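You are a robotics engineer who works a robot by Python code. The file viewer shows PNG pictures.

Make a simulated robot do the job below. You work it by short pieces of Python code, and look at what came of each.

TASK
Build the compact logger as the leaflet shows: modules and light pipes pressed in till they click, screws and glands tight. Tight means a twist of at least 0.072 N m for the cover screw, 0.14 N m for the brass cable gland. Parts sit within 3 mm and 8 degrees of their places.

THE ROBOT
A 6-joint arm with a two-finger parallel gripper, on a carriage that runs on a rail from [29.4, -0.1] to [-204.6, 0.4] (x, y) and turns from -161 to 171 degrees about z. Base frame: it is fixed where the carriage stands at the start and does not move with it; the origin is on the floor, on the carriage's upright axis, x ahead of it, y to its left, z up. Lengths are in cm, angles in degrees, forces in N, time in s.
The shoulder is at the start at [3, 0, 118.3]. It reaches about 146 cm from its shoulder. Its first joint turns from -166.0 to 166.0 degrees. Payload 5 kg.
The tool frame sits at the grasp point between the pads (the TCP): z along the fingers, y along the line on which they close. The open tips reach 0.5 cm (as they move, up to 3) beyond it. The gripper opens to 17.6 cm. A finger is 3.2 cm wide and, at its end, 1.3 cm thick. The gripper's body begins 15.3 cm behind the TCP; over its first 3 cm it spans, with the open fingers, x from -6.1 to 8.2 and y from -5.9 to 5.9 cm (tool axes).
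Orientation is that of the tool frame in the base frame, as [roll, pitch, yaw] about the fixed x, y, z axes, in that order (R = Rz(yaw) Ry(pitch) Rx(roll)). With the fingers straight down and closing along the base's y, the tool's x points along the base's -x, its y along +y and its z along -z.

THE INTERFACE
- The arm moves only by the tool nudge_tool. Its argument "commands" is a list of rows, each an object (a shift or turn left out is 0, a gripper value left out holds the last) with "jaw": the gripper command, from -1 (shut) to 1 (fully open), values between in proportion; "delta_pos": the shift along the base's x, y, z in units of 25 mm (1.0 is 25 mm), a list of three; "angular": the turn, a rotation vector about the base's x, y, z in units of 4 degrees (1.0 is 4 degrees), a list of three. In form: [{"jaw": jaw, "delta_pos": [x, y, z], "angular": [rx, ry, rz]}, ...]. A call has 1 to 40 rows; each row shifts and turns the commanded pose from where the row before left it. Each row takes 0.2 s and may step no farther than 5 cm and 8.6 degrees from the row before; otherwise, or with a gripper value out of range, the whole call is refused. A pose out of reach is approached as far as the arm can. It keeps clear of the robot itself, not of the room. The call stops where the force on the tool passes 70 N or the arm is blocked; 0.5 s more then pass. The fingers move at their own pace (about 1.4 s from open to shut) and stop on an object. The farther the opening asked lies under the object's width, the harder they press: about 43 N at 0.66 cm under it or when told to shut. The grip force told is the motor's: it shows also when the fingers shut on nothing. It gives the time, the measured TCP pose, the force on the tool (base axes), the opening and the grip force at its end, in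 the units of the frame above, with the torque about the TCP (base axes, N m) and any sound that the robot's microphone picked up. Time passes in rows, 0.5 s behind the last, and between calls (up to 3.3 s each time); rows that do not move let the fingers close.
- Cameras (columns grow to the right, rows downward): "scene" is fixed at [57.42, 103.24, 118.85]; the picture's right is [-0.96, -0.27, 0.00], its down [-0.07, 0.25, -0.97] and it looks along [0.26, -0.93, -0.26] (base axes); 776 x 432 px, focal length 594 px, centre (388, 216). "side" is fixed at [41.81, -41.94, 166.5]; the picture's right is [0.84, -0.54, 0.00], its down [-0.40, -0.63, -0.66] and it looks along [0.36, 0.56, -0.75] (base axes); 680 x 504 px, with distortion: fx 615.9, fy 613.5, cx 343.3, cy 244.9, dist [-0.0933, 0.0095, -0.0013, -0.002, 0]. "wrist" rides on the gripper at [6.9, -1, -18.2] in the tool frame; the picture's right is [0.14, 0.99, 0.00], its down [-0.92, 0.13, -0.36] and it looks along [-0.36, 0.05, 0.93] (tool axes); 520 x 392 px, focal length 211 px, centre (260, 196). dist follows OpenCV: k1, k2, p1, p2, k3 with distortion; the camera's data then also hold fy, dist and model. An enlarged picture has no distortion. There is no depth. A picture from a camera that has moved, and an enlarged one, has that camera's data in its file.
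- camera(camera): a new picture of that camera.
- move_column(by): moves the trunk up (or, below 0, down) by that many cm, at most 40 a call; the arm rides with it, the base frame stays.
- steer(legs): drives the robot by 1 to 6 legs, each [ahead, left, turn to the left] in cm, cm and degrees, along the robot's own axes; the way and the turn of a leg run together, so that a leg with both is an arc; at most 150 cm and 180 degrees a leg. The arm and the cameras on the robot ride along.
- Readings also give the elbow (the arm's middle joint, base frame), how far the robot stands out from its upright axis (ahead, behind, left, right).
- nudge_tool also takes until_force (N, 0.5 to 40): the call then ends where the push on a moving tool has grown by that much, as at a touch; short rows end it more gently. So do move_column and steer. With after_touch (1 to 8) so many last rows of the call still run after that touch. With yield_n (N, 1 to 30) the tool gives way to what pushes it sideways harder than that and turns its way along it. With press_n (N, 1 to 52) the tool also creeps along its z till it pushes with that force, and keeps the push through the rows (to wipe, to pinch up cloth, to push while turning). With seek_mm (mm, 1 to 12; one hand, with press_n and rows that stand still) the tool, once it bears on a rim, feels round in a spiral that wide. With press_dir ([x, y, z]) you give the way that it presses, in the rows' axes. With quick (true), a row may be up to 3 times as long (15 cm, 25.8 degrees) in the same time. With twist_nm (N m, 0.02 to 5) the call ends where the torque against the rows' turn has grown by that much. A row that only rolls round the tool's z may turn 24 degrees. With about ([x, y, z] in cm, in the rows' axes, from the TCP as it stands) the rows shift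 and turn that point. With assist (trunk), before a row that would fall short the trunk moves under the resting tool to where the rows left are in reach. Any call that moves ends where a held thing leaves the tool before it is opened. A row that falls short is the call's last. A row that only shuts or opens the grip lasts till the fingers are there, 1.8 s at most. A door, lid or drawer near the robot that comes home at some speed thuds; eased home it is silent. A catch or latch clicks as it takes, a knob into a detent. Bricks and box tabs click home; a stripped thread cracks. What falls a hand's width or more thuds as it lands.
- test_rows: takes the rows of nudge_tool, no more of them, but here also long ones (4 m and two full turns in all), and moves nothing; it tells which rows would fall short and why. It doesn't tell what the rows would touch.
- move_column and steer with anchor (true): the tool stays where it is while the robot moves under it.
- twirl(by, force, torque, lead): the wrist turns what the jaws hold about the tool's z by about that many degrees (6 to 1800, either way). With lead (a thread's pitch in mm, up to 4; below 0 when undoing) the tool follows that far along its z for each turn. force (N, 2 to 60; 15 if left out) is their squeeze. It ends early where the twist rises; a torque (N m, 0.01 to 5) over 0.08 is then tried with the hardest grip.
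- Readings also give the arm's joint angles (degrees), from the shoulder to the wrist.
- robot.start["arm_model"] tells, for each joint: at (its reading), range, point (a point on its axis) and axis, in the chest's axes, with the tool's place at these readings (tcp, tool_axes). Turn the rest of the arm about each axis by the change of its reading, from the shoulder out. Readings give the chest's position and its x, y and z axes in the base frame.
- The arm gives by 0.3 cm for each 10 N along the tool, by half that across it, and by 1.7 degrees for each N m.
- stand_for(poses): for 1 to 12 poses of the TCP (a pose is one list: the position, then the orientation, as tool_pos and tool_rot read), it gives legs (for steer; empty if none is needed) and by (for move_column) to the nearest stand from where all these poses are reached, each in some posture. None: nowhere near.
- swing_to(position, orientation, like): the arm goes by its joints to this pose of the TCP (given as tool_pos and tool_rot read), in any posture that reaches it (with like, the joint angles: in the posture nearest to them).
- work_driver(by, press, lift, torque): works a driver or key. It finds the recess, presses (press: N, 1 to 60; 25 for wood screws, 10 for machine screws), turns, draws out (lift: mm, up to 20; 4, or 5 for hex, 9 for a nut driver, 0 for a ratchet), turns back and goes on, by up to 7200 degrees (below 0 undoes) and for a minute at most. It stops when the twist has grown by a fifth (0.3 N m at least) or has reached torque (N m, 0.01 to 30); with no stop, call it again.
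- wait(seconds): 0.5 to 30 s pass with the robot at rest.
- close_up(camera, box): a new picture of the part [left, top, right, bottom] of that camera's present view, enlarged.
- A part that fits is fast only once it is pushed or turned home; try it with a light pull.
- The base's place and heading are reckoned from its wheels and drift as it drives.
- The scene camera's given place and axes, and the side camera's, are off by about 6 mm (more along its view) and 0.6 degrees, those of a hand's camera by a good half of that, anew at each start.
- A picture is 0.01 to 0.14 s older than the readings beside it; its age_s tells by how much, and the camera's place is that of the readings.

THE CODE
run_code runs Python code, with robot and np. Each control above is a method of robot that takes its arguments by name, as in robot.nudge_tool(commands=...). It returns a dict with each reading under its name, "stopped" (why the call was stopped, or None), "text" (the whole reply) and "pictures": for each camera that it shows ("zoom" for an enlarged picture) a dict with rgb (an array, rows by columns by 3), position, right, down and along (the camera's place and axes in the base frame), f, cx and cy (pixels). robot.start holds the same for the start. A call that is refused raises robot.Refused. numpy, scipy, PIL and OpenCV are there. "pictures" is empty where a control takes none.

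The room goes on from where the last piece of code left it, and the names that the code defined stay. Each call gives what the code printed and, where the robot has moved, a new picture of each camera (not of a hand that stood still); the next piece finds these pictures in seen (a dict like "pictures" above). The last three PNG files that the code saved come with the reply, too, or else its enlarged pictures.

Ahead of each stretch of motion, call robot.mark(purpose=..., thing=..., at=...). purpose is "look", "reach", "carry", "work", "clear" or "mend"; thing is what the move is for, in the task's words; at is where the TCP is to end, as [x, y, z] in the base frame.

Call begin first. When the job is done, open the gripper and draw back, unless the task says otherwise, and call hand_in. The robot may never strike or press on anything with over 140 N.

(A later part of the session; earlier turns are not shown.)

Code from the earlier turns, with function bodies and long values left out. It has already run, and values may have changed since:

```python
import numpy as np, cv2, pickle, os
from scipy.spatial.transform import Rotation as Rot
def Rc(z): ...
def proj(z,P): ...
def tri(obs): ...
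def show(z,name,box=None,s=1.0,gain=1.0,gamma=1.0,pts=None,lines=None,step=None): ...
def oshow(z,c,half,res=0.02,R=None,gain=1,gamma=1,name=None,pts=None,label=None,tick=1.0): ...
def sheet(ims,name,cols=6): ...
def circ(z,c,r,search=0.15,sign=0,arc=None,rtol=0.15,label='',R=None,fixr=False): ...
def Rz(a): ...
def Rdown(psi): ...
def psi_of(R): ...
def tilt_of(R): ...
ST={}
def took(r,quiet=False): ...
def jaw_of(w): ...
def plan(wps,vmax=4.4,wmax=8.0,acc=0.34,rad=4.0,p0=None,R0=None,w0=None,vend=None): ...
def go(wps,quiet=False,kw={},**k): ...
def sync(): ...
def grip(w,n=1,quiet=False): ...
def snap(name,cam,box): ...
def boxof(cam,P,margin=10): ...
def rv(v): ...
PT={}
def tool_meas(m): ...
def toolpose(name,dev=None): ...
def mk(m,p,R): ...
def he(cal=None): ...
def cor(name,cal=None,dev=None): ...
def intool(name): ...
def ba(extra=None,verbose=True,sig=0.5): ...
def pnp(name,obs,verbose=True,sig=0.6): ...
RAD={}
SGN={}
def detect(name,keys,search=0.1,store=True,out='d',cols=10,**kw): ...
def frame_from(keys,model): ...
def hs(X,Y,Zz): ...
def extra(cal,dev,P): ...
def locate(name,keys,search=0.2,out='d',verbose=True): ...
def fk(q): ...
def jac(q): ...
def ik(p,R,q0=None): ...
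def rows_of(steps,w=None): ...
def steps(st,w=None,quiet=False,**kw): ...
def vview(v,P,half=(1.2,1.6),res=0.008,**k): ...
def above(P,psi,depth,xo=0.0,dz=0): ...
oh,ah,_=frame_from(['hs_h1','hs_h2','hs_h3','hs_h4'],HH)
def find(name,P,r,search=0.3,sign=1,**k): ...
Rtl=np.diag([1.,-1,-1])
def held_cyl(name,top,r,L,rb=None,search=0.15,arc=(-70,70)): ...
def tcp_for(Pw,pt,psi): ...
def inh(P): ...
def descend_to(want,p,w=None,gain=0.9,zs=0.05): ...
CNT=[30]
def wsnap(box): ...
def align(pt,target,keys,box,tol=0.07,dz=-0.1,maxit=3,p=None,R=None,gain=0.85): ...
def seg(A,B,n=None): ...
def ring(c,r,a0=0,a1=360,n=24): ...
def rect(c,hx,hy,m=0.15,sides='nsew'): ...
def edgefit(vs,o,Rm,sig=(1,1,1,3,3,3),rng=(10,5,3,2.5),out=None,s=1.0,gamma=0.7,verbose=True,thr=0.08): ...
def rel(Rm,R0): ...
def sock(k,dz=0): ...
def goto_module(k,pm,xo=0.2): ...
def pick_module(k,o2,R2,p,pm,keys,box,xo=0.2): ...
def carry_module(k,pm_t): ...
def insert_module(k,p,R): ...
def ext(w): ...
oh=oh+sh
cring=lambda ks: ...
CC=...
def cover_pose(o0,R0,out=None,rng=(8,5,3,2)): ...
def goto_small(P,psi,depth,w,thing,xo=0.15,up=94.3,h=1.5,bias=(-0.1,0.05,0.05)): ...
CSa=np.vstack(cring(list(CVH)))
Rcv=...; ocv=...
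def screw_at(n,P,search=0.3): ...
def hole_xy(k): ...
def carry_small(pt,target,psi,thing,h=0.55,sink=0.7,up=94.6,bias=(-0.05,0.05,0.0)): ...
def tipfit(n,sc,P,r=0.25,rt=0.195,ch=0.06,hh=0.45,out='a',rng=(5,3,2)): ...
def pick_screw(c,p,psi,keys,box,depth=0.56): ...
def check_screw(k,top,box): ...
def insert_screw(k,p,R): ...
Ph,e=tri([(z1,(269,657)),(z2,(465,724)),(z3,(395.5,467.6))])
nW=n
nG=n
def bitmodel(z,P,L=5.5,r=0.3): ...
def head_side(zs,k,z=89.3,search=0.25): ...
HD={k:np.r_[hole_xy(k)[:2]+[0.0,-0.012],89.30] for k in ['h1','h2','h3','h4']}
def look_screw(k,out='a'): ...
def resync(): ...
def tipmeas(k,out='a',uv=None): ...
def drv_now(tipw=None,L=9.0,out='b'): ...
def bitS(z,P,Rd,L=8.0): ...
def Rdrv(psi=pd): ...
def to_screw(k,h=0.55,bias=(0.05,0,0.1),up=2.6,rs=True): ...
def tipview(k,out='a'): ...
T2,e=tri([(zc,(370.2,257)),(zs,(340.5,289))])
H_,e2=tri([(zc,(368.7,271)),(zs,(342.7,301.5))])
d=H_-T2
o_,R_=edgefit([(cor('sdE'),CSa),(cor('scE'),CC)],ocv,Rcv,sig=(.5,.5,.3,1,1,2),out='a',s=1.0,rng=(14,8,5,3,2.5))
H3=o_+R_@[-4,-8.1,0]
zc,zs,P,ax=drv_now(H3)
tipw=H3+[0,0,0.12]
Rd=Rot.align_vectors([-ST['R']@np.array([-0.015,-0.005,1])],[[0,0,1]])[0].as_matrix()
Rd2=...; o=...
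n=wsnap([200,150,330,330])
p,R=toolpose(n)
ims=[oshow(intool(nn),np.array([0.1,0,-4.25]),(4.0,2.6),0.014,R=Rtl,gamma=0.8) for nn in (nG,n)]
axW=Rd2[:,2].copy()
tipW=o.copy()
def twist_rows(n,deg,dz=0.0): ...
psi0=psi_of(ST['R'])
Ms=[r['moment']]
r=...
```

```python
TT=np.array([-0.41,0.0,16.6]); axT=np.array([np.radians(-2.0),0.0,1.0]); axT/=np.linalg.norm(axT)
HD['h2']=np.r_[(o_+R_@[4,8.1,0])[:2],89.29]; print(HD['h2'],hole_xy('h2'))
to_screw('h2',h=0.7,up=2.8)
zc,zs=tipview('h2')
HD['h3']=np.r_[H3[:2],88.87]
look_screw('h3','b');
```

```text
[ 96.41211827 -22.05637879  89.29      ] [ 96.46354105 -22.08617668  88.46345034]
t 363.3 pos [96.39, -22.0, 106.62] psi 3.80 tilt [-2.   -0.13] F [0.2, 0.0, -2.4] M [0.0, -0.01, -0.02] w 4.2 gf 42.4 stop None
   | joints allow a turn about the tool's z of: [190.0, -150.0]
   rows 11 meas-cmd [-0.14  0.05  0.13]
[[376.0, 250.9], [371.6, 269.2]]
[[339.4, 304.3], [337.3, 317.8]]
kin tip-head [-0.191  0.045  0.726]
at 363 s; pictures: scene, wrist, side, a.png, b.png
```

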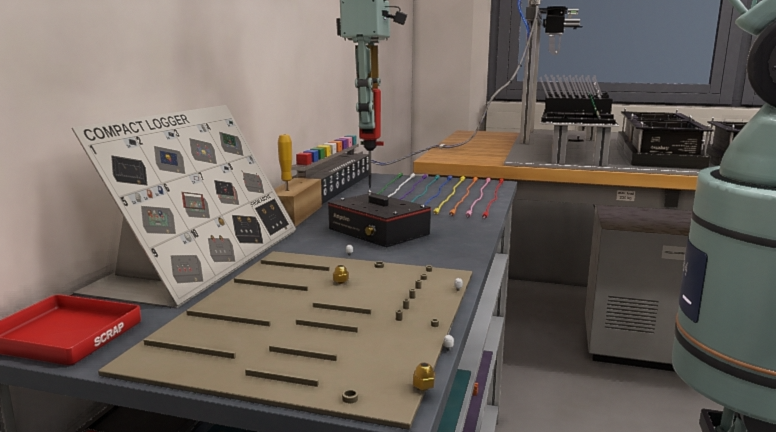

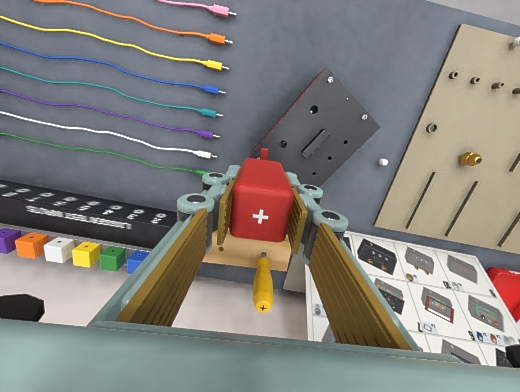

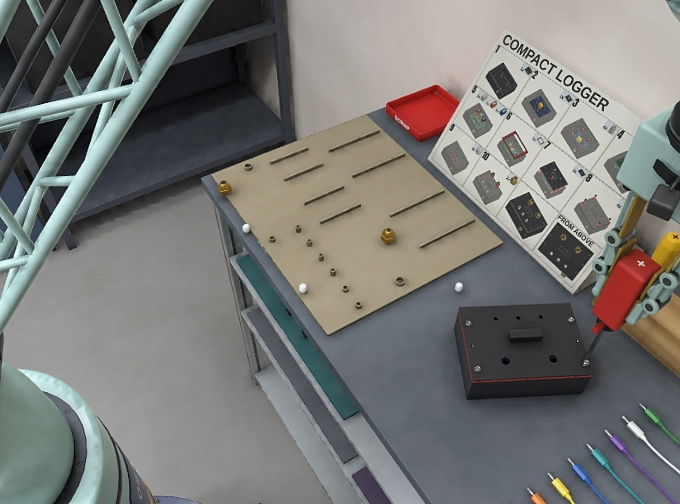

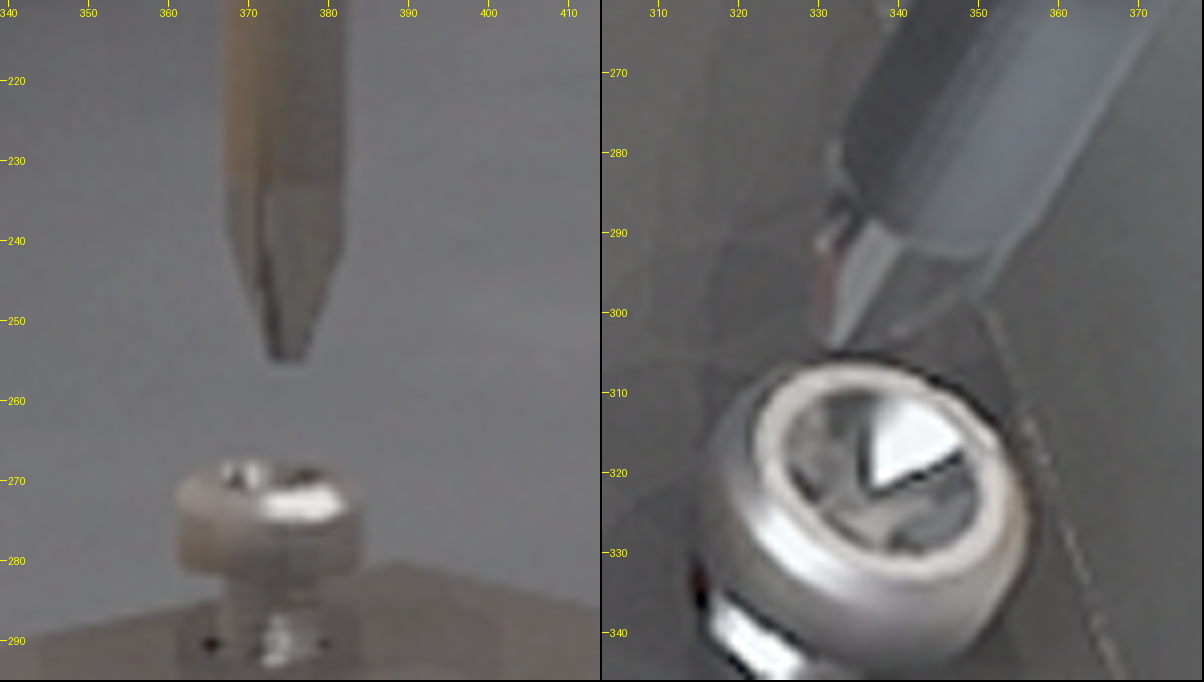

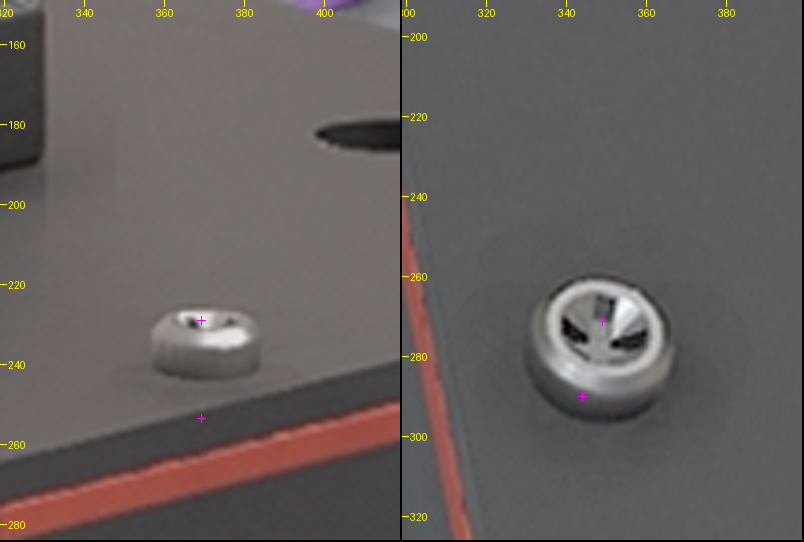

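```python
T2,e=tri([(zc,(374.8,255)),(zs,(333.5,304))]); H_,e2=tri([(zc,(372.8,270)),(zs,(338,319.5))]); d=H_-T2; print(T2,H_,d,e,e2,(T2-ST['p'])@ST['R'])
TT=(T2-ST['p'])@ST['R']
if np.linalg.norm(d[:2])>0.15:
    robot.mark(purpose='carry',thing='electric driver to cover screw',at=(ST['p']+[d[0],d[1],0]).round(1).tolist())
    steps([[d[0]*0.45,d[1]*0.45,-0.05],[d[0]*0.3,d[1]*0.3,0]])
    zc,zs=tipview('h2')
```

```text
[ 96.22157663 -21.89095787  89.87702055] [ 96.3914507  -22.09444993  89.26138935] [ 0.16987407 -0.20349206 -0.6156312 ] [0.011902478986544484, 0.011902478986501732] [0.017298830199788586, 0.017298830199760074] [-0.42359309  0.11996447 16.73839284]
t 363.9 pos [96.57, -22.06, 106.29] psi 3.90 tilt [-2.   -0.04] F [0.0, -0.6, -3.6] M [0.0, 0.03, 0.02] w 4.2 gf 42.5 stop None
   | joints allow a turn about the tool's z of: [190.0, -150.0]
   meas-cmd [-0.09  0.14 -0.15]
[[370.8, 257.3], [371.6, 263.2]]
[[335.9, 308.3], [337.3, 317.8]]
kin tip-head [-0.013  0.134  0.257]
at 364 s; pictures: scene, wrist, side, a.png
```

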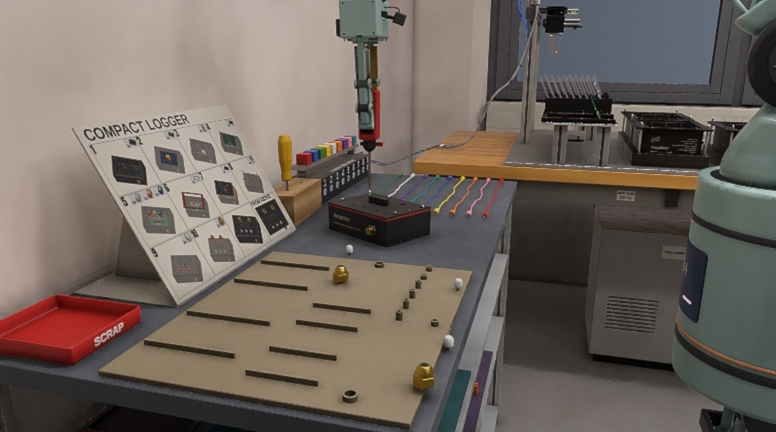

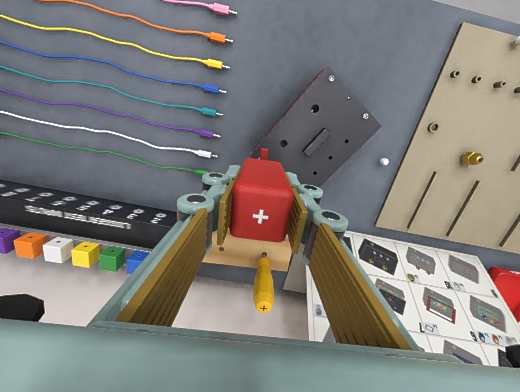

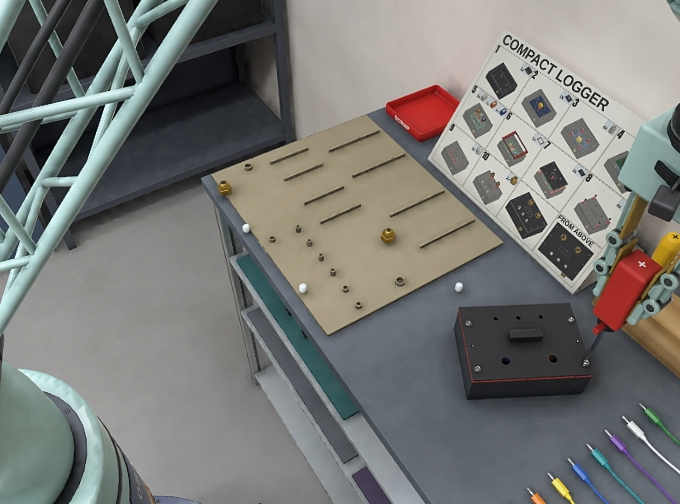

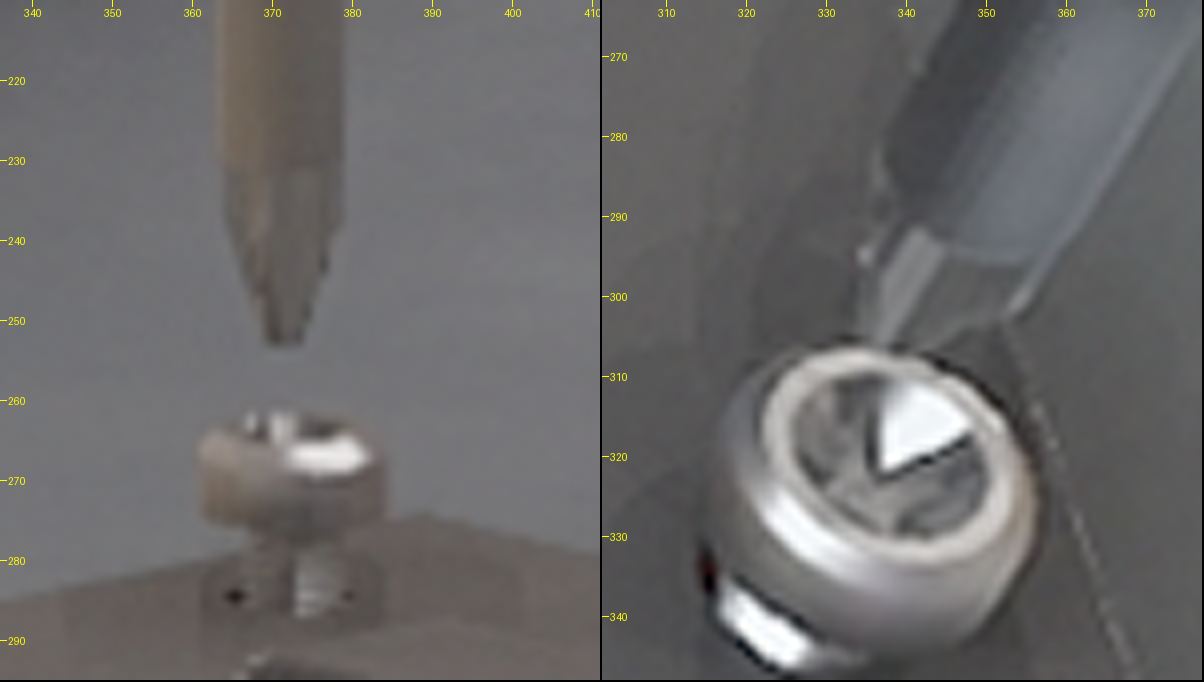

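```python
T2,e=tri([(zc,(371.4,253)),(zs,(338,307))]); print(T2-H_,e,(T2-ST['p'])@ST['R'])
robot.mark(purpose='work',thing='cover screw',at=(ST['p']-[0,0,1.2]).round(1).tolist())
r=robot.work_driver(by=3600,press=14,lift=4,torque=0.12); took(r)
look_screw('h2');
```

```text
[-0.0140375   0.13533828  0.43724048] [0.012425650064969611, 0.012425650064969476] [-0.39386447  0.08480235 16.58790257]
t 412.8 pos [97.73, -22.04, 104.43] psi 3.73 tilt [-4.04 -1.06] F [0.1, 0.5, -2.4] M [-0.03, -0.01, 0.0] w 4.2 gf 42.7 stop the bit has left its recess
   | turned: 0.0 | stopped: the bit has left its recess
at 413 s; pictures: scene, wrist, side, a.png
```

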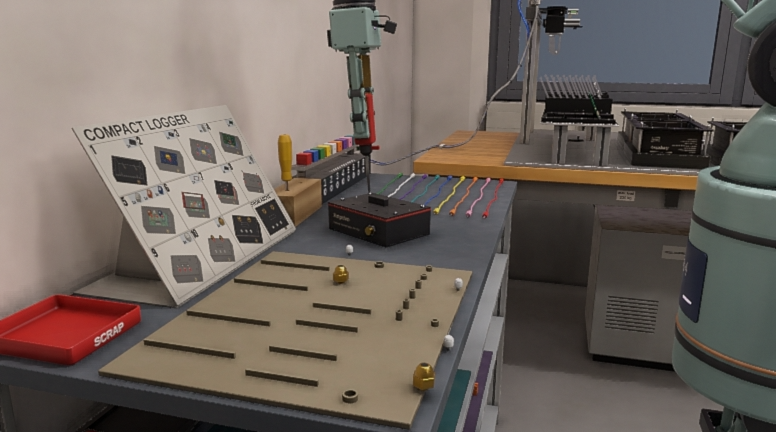

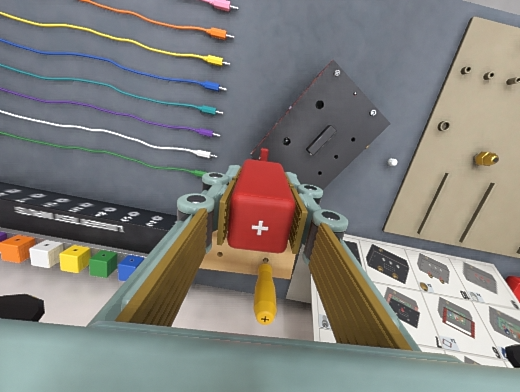

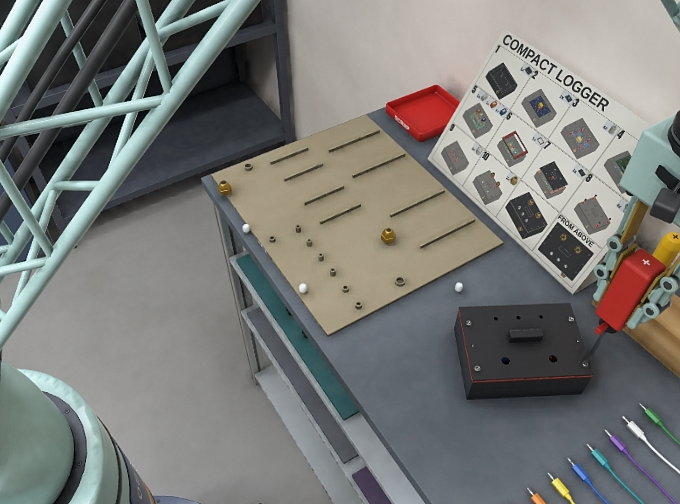

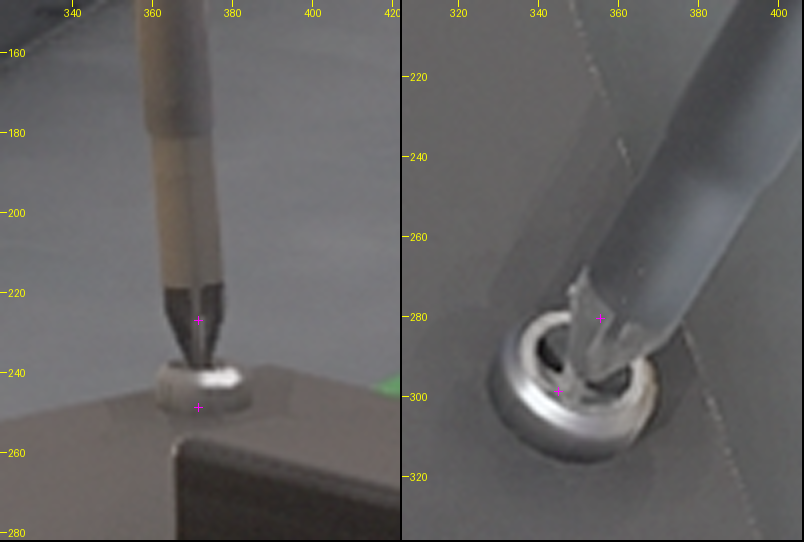

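```python
resync()
robot.mark(purpose='mend',thing='cover screw',at=(ST['p']-[0,0,0.3]).round(1).tolist())
z2=ST['p'][2]
r=took(robot.nudge_tool(commands=[{'jaw':-1.0}]*12,press_n=26,press_dir=[0,0,-1])); print('sunk',z2-ST['p'][2])
resync(); z3=ST['p'][2]; F=r['ft_force'][2]+3
steps([[0,0,(0.035*max(F,10)+0.85)/4]]*4); print('rose',ST['p'][2]-z3)
look_screw('h2');
```

```text
t 415.7 pos [97.83, -22.02, 104.02] psi 4.33 tilt [-3.63 -1.07] F [2.2, -0.3, 21.1] M [-0.03, -0.01, 0.5] w 4.2 gf 42.4 stop None
   | mean force: [1.8, -0.13, 18.89] | joints allow a turn about the tool's z of: [190.0, -150.0]
sunk 0.4100000000000108
t 417.0 pos [97.51, -21.96, 104.7] psi 3.82 tilt [-3.94 -0.96] F [-0.1, -1.0, -3.8] M [0.05, 0.05, -0.01] w 4.2 gf 42.4 stop None
   | joints allow a turn about the tool's z of: [190.0, -150.0]
   meas-cmd [-0.32  0.06 -1.01]
rose 0.6800000000000068
at 417 s; pictures: scene, wrist, side, a.png
```

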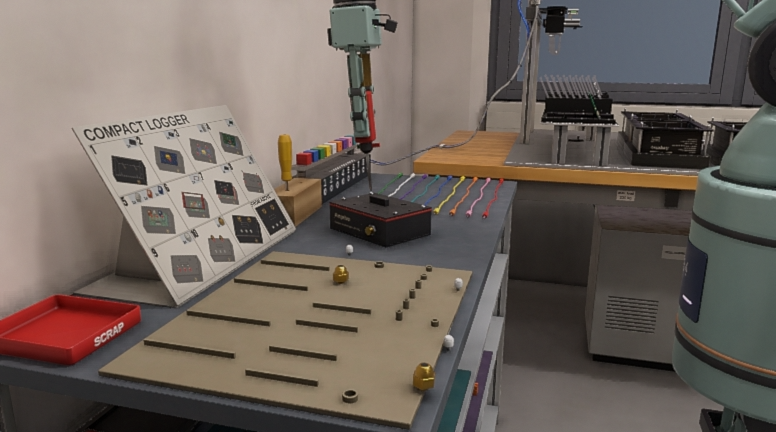

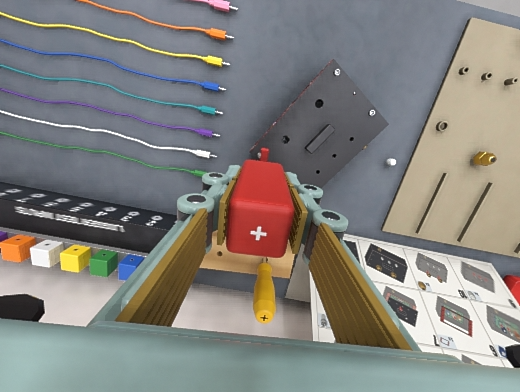

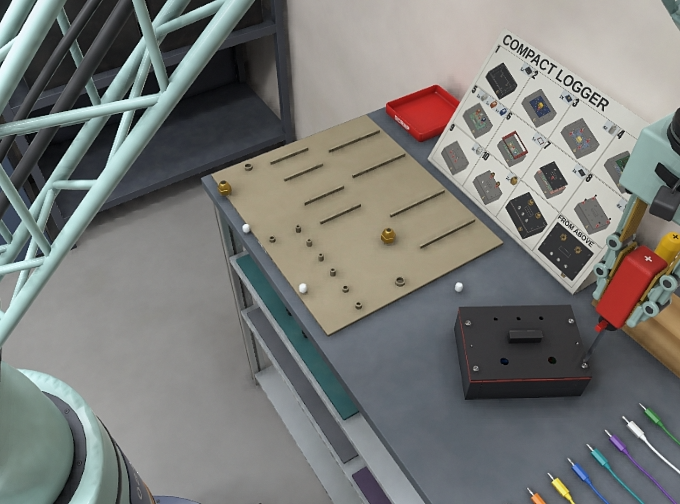

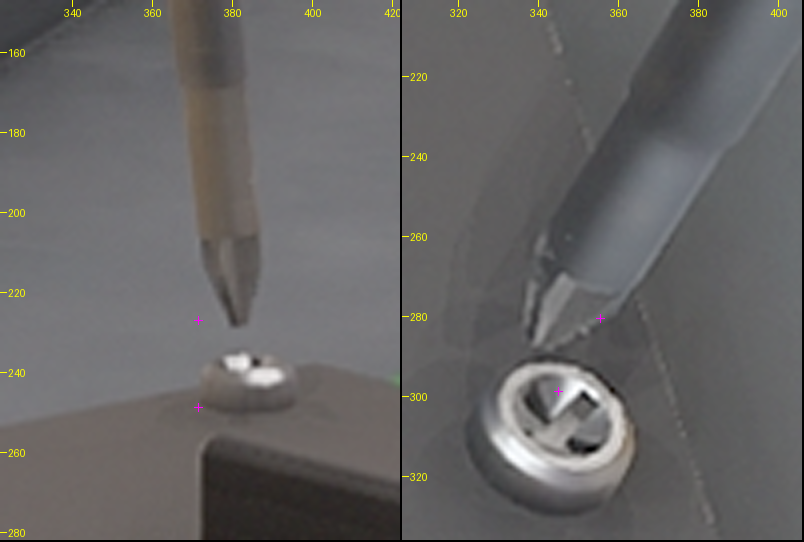

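```python
snap('sdE','side',[445,280,610,400]); snap('scE','scene',[320,175,440,246])
o_,R_=edgefit([(cor('sdE'),CSa),(cor('scE'),CC)],o_,R_,sig=(.5,.5,.3,1,1,3),out='a',s=1.0,rng=(18,12,8,5,3,2.5))
print((o_-ocv).round(3),rel(R_,Rcv).round(2))
a,b='sc%d'%CNT[0],'sd%d'%CNT[0]
T2,e=tri([(cor(a),(381.5,228)),(cor(b),(339.5,288))]); print(T2,e)
zc,zs,P,ax=drv_now(T2)
Rd=Rot.align_vectors([-ST['R']@np.array([-0.03,0,1])],[[0,0,1]])[0].as_matrix()
o,Rd2=edgefit([(zc,bitS(zc,T2,Rd)),(zs,bitS(zs,T2,Rd,5.0))],T2,Rd,sig=(.03,.03,.001,3,3,0.001),rng=(12,8,5,4,3,2),out='b',s=2,thr=0.04)
n=wsnap([200,150,330,330]); p,R=toolpose(n)
print('tip',o,'axis world',np.degrees(Rd2[:,2]).round(2),'axis in tool',np.degrees(-Rd2[:,2]@R).round(2),'tip in tool',((o-p)@R).round(3),((o-ST['p'])@ST['R']).round(3))
top=o+Rd2[:,2]*21.95; tt=(top-p)@R; print('top in tool',tt)
sheet([oshow(intool(n),tt,(3.0,2.6),0.014,R=Rtl,gamma=0.8,pts=[tt]),show(zs,None,s=0.6,gamma=0.8,pts=proj(zs,[top,o]))],'c',2)
```

```text
edgefit dx [ 0.156 -0.138 -0.     0.004  0.006 -1.396] [(249, 0.26), (312, 0.0)]
[-0.151  0.011 -0.012] [-0.01  0.03 -2.19]
[ 95.97282847 -21.9817203   89.2847226 ] [0.030223901513892093, 0.03022390151388227]
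edgefit dx [ 0.004  0.016 -0.     0.303  3.616  0.   ] [(101, 0.26), (104, 0.49)]
tip [ 95.97695151 -21.96593774  89.2843277 ] axis world [ 5.84  0.54 57.  ] axis in tool [ 1.91  0.5  57.26] tip in tool [ 0.468  0.253 15.418] [ 0.451  0.285 15.483]
top in tool [-0.26271496  0.05975636 -6.51919734]
at 417 s; pictures: a.png, b.png, c.png
```

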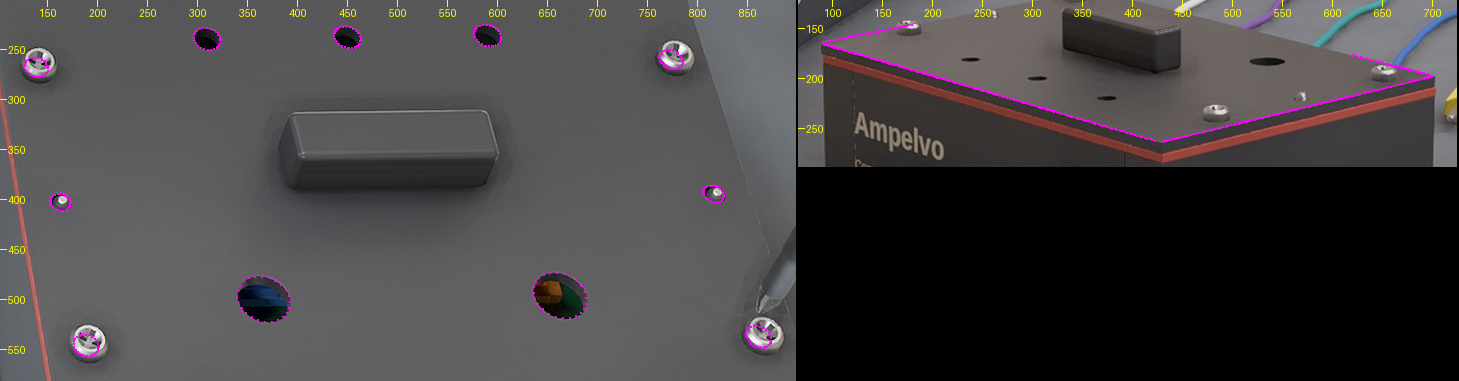

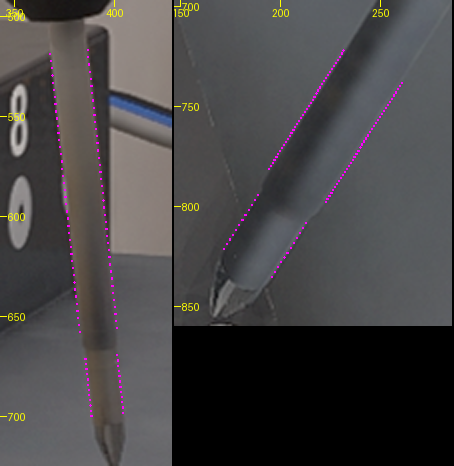

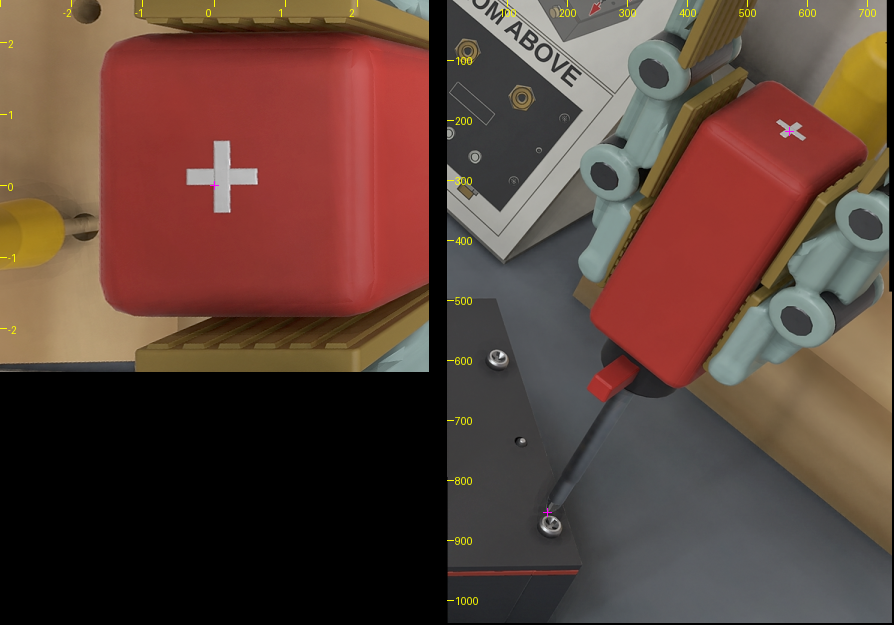

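```python
TT=np.array([0.46,0.27,15.45]); axT=np.array([np.radians(1.8),np.radians(0.5),1.0]); axT/=np.linalg.norm(axT)
zc3=cor('scD3'); zw=cor(nW)
c,rr,im=circ(cor(n),np.array(Ph),0.55,0.4,1); print('hole by wrist',c,rr)
Pc,e=tri([(zw,(433,208)),(zc3,(157,595))]); print('red cube front socket',Pc,e)
Pc2,e=tri([(zw,(488,222)),(zc3,(135,568))]); print('red cube near top corner',Pc2,e)
sheet([im,show(zc3,None,[50,520,220,760],s=3,gamma=0.7,pts=proj(zc3,[Ph])),show(zw,None,[330,170,530,360],s=3,gamma=0.8)],'a',3)
```

```text
hole by wrist [114.96760236 -26.10995626  89.19767474] 0.5390271443895627
red cube front socket [116.23493866 -35.12092751  93.38688693] [0.10930749777330985, 0.10930749777330392]
red cube near top corner [116.18440975 -33.30690883  94.79628369] [0.31662633970802045, 0.3166263397080424]
at 417 s; pictures: a.png
```

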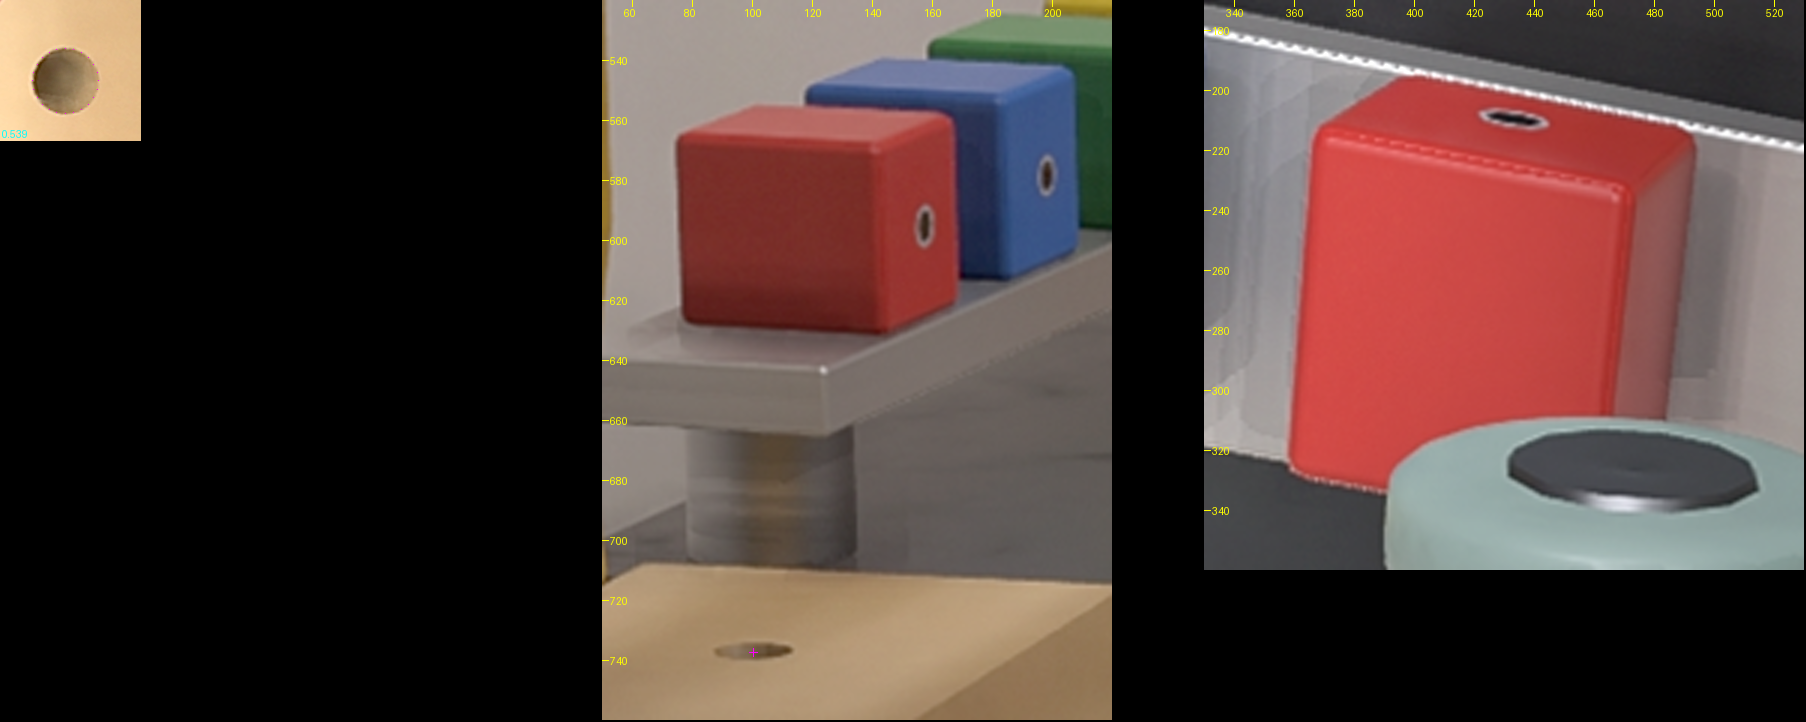

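```python
PH=np.array([115.02,-26.03,89.2])
resync()
tg=PH+[0,0,0.8]-Rdrv()@TT-np.array([0.12,0,0.05])
robot.mark(purpose='carry',thing='electric driver',at=(tg-[0,0,7.2]).round(1).tolist())
c=ST['cp']
go([(c+[0.3,0,3.3],None,None),(tg+[0,0,2.6],Rdrv(),None),(tg,None,None)],vmax=3.8,rad=[1.8,1.4],vend=0.4)
P=ST['p']+ST['R']@TT; print('kin tip - hole',P-PH)
snap('scR','scene',boxof('scene',[P+[0,0,9],PH-[0,0,1]],10)); zc=cor('scR')
u=proj(zc,[P,PH]); print(u)
n=wsnap([200,120,360,330])
c2,rr,im=circ(cor(n),np.array([114.5,-17.43,101.7]),0.3,0.3,0)
show(zc,'a',[u[0,0]-60,u[0,1]-130,u[0,0]+60,u[0,1]+50],s=5,gamma=0.7,pts=u,step=10)
```

```text
t 419.4 pos [114.98, -26.28, 105.3] psi 3.89 tilt [ 1.82 -0.28] F [-0.3, -0.2, -3.1] M [0.03, -0.04, 0.01] w 4.2 gf 42.1 stop None
   | joints allow a turn about the tool's z of: [190.0, -150.0]
   rows 11 meas-cmd [ 0.1  -0.11 -0.11]
kin tip - hole [-0.02551614 -0.08650331  0.641667  ]
[[379.5777162  300.82670435]
 [378.66973681 316.89254338]]
at 419 s; pictures: scene, wrist, side, a.png
```

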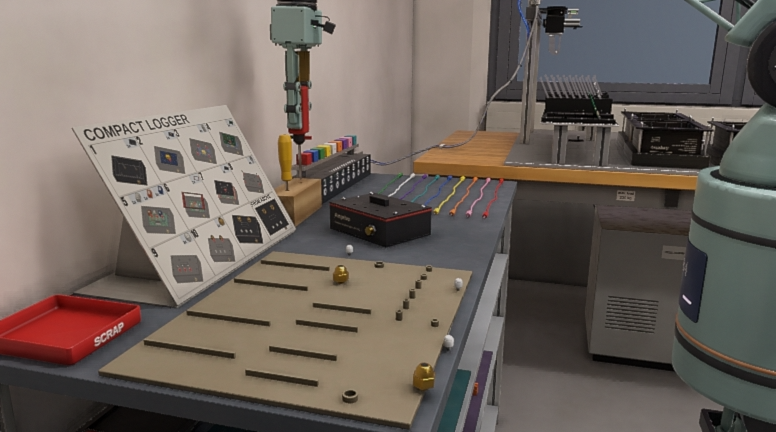

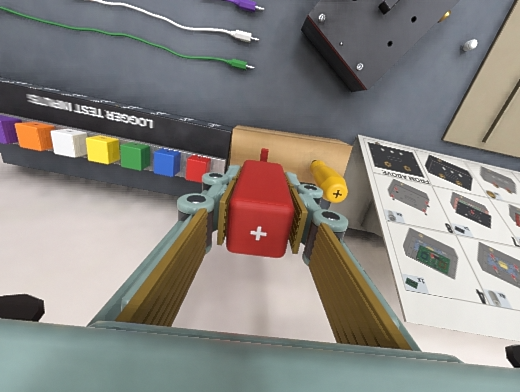

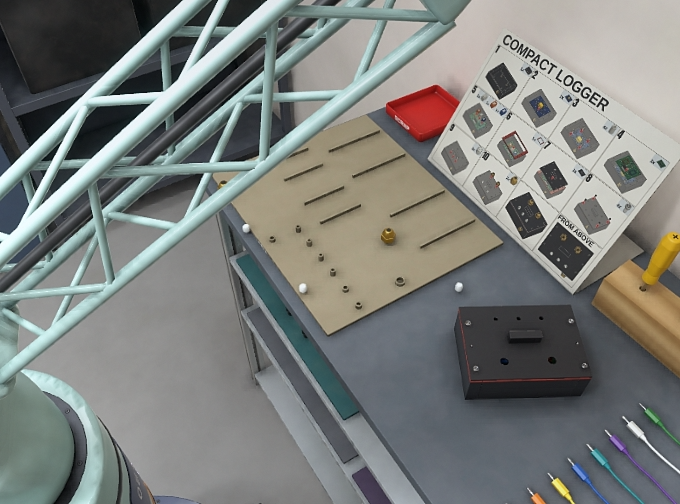

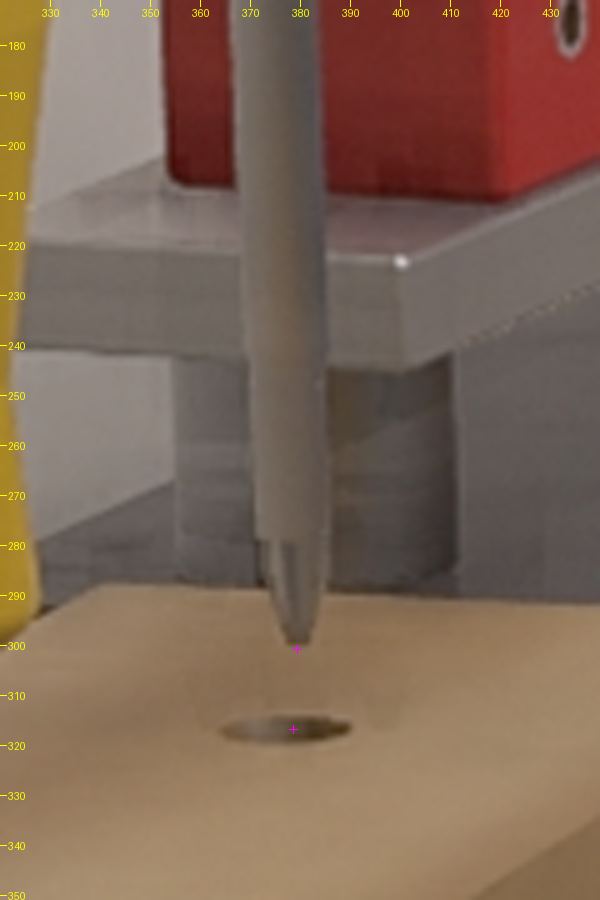

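```python
z2=ST['p'][2]
robot.mark(purpose='carry',thing='electric driver',at=(ST['p']-[0,0,7.1]).round(1).tolist())
steps([[0.04,0.04,-0.35],[0.02,0.02,-0.45]]+[[0,0,-0.5]]*11+[[0,0,-0.35],[0,0,-0.25],[0,0,-0.2],[0,0,-0.15],[0,0,-0.15]],until_force=4)
print('down',z2-ST['p'][2])
snap('scR','scene',[262,60,342,230]); zc=cor('scR')
sheet([show(zc,None,s=0.7,gamma=0.7),show(cor('scD1'),None,s=0.7,gamma=0.7)],'a',2)
```

```text
t 423.7 pos [115.06, -26.33, 98.13] psi 3.90 tilt [ 1.91 -0.07] F [-0.5, 0.4, -2.2] M [0.11, -0.02, 0.01] w 4.2 gf 42.1 stop stopped in row 18: the force on the tool changed by as much as was asked; the commanded pose now lies on the row's line, as far along as the tool got
   | joints allow a turn about the tool's z of: [190.0, -150.0] | stopped in row 18: the force on the tool changed by as much as was asked; the commanded pose now lies on the row's line, as far along as the tool got
   meas-cmd [ 0.12 -0.22  0.12]
down 7.170000000000002
at 424 s; pictures: scene, wrist, side, a.png
```

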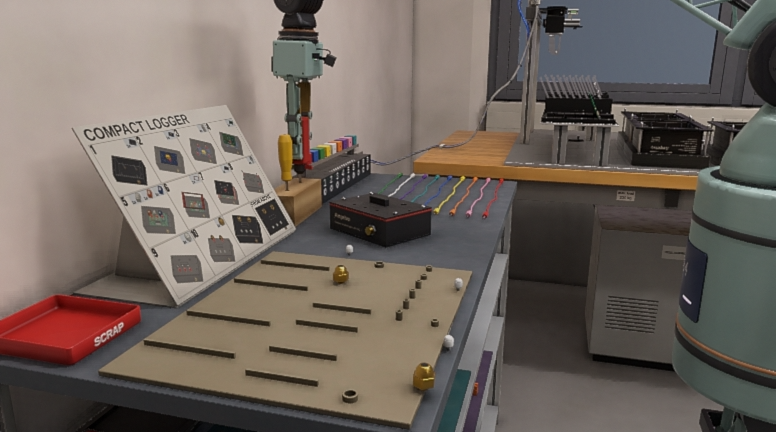

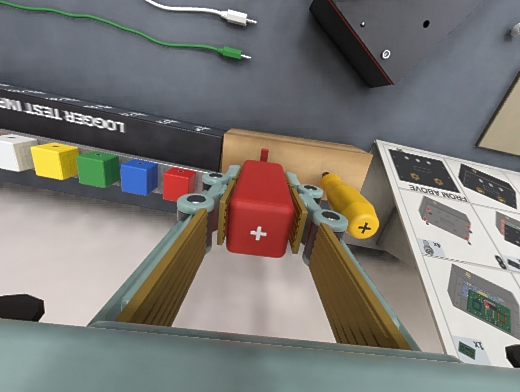

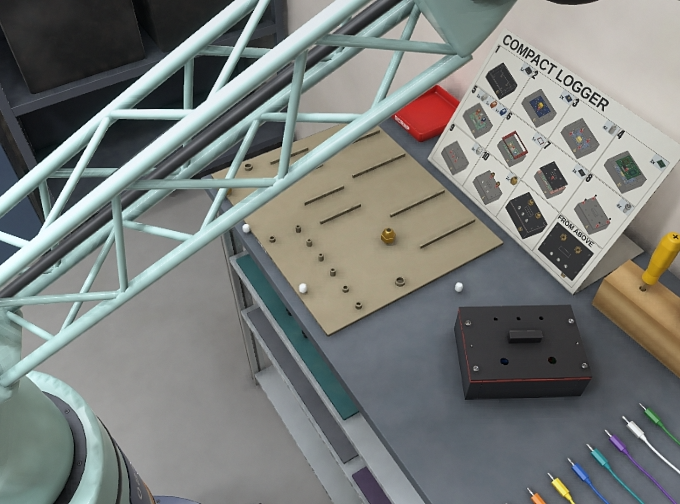

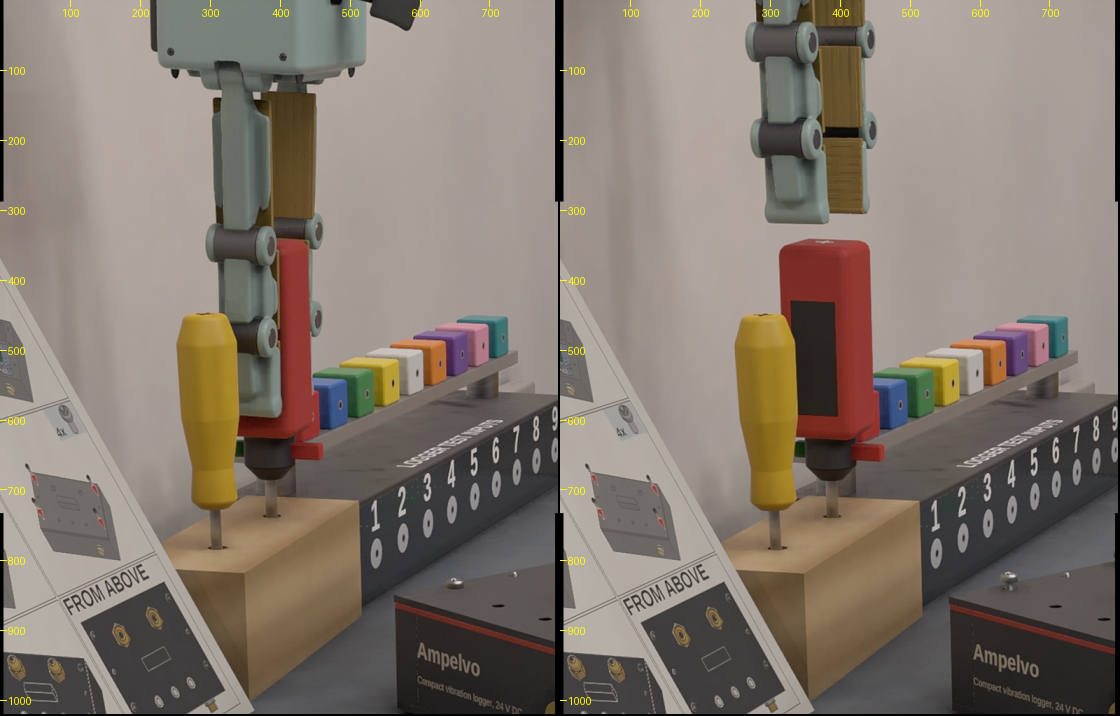

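```python
keysC=[k for k in PT if k.startswith('C') or k.startswith('dw')]; print(keysC,[ (k,RAD.get(k),SGN.get(k)) for k in keysC])
PT_old={k:PT[k].copy() for k in keysC}; ocv0,Rcv0,oh0,ah0=ocv.copy(),Rcv.copy(),oh.copy(),ah
def move_cover(o,R):
    global ocv,Rcv,oh,ah
    dR=R@Rcv.T
    for k in keysC: PT[k]=o+dR@(PT[k]-ocv)
    oh=o+dR@(oh-ocv); ah=ah+np.degrees(np.arctan2(dR[1,0],dR[0,0])); ocv,Rcv=o.copy(),R.copy()
move_cover(o_,R_); print(oh,ah,{k:PT[k].round(2) for k in keysC})
PSL=ah+90
robot.mark(purpose='clear',thing='electric driver',at=[114.9,-26.1,109.8])
grip(5.6)
g=above(PT['lp3'],PSL,0.92,0.12)-np.array([0.05,0,0.05])
c=ST['cp']
robot.mark(purpose='reach',thing='light pipe',at=g.round(1).tolist())
go([(c+[0,0,11.8],None,5.6),([103,-15,107],-10,4.0),(np.r_[g[:2],g[2]+7.5],PSL,2.5),(g+[0,0,1.5],None,2.5)],rad=[2.0,6,2.5],vend=0.5)
n=wsnap([215,140,310,215])
P=PT['lp3']
ims=[oshow(cor(n),P,1.6,0.008,gamma=1.0,pts=[P])]
snap('scL','scene',boxof('scene',[P+[0,0,3],P-[0,0,2]],10)); snap('sdL','side',boxof('side',[P+[0,0,3],P-[0,0,2]],10))
ims+=[vview('scL',P-[0,0,0.6],half=(1.6,1.6),pts=[P]),vview('sdL',P-[0,0,0.6],half=(1.6,1.6),pts=[P])]
sheet(ims,'a',3)
```

```text
['dw1', 'dw2', 'Cl1', 'Cl2', 'Cl3', 'Ch1', 'Ch3', 'Ch2', 'Ch4', 'Cg1', 'Cg2', 'Cd1', 'Cd2'] [('dw1', 0.11, -1), ('dw2', 0.11, -1), ('Cl1', 0.335, None), ('Cl2', 0.335, None), ('Cl3', 0.335, None), ('Ch1', 0.295, None), ('Ch3', 0.295, None), ('Ch2', 0.295, None), ('Ch4', 0.295, None), ('Cg1', 0.63, None), ('Cg2', 0.63, None), ('Cd1', 0.245, None), ('Cd2', 0.245, None)]
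[ 91.17050957 -14.6642797   87.76338386] -121.26732712635301 {'dw1': array([ 84.25, -10.46,  88.65]), 'dw2': array([ 98.1 , -18.87,  88.65]), 'Cl1': array([ 96.76, -12.39,  88.45]), 'Cl2': array([ 93.69, -10.52,  88.45]), 'Cl3': array([90.61, -8.64, 88.45]), 'Ch1': array([100.19, -15.41,  88.45]), 'Ch3': array([86.35, -6.99, 88.45]), 'Ch2': array([ 96.03, -22.24,  88.45]), 'Ch4': array([ 82.19, -13.82,  88.45]), 'Cg1': array([ 92.81, -18.88,  88.45]), 'Cg2': array([ 86.66, -15.14,  88.45]), 'Cd1': array([ 98.11, -18.83,  88.45]), 'Cd2': array([ 84.27, -10.41,  88.45])}
t 424.2 pos [115.06, -26.33, 98.14] psi 3.90 tilt [ 1.91 -0.07] F [-0.1, 0.2, 0.1] M [-0.03, -0.02, 0.01] w 5.66 gf 0.1 stop None
   | mean force: [0.16, 0.15, -0.95] | joints allow a turn about the tool's z of: [190.0, -150.0]
t 428.0 pos [92.99, 1.84, 87.24] psi -31.20 tilt [ 0.12 -0.19] F [-0.2, 0.5, 0.8] M [0.04, -0.03, -0.01] w 2.46 gf 0.0 stop None
   | joints allow a turn about the tool's z of: [140.0, -200.0]
   rows 17 meas-cmd [ 0.11 -0.12 -0.01]
at 428 s; pictures: scene, wrist, side, a.png
```

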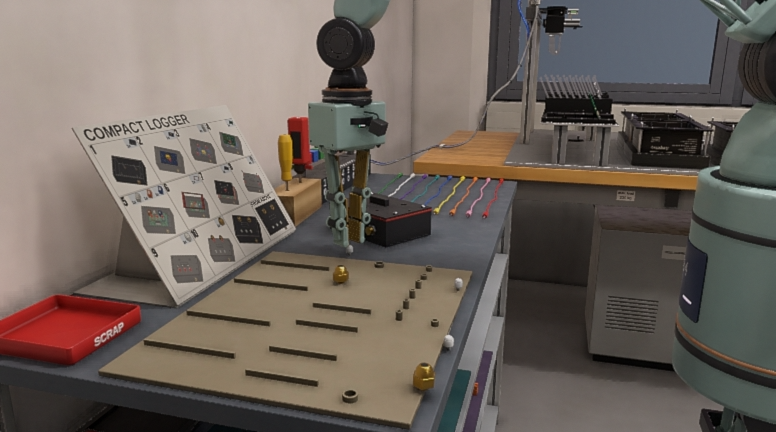

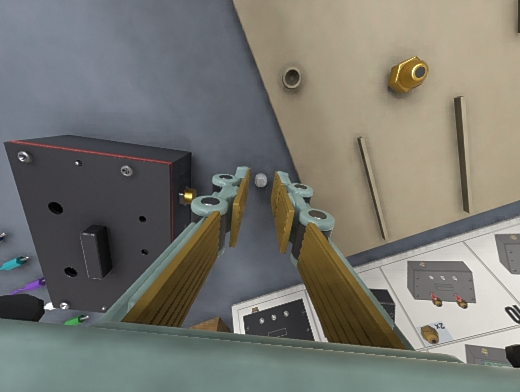

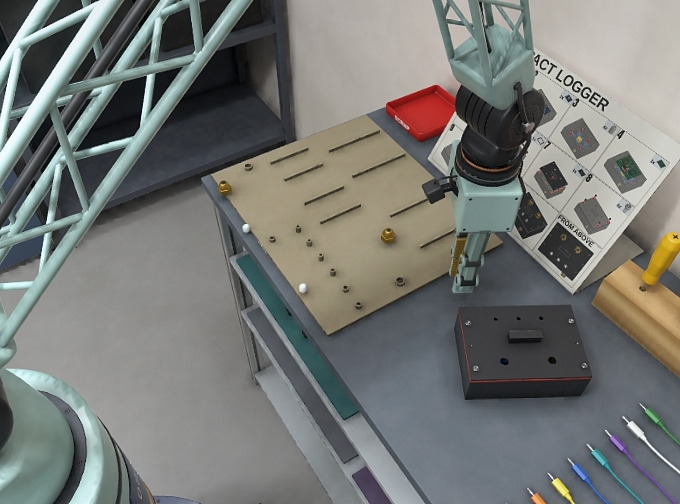

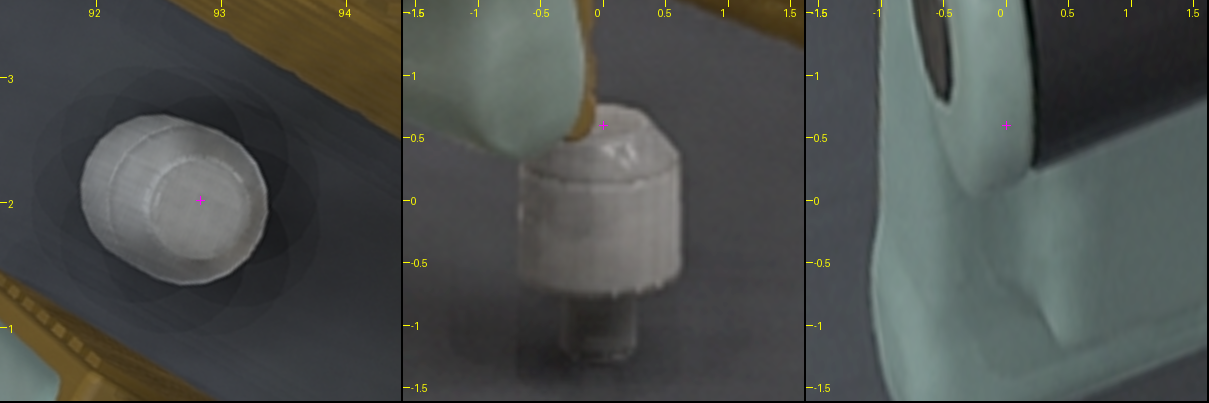

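```python
def lpS(z,P,Rm=np.eye(3)):
    d=Rm.T@(z['position']-P); a=np.degrees(np.arctan2(d[1],d[0]))
    return np.vstack([ring((0,0,-0.35),0.645,a+100,a+260,n=22),ring((0,0,-1.15),0.645,a-75,a+75,n=22),ring((0,0,0),0.39,n=20)])
def lpfit(n,P,out='a',rng=(14,8,4,2.5)):
    z=cor(n); o,_=edgefit([(z,lpS(z,P))],P,np.eye(3),sig=(.4,.4,.001,.001,.001,.001),rng=rng,out=out,s=3,gamma=1,verbose=False)
    p,R=toolpose(n); print('pipe',o.round(3),'in tool',((o-p)@R).round(3)); return o,p,R
o,p,R=lpfit(n,PT['lp3'])
want=above(o,PSL,0.92,0.12)-Rdown(PSL)[:,1]*0.02
print(want-p)
assert np.linalg.norm((want-p)[:2])<0.35
descend_to(want,p,gain=0.7)
n=wsnap([215,140,310,215]); o2,p,R=lpfit(n,o,'b')
```

```text
pipe [92.816  1.945 84.061] in tool [0.156 0.014 3.179]
[-0.02362491  0.00314848 -1.44010866]
t 429.4 pos [93.03, 1.92, 85.84] psi -31.00 tilt [ 0.03 -0.14] F [0.4, 0.1, -0.6] M [0.04, 0.05, 0.0] w 2.46 gf 0.1 stop None
   | joints allow a turn about the tool's z of: [140.0, -200.0]
   rows 5 meas-cmd [ 0.17 -0.04 -0.02]
pipe [92.815  2.044 84.061] in tool [ 0.178 -0.     1.778]
at 429 s; pictures: scene, wrist, side, a.png, b.png
```

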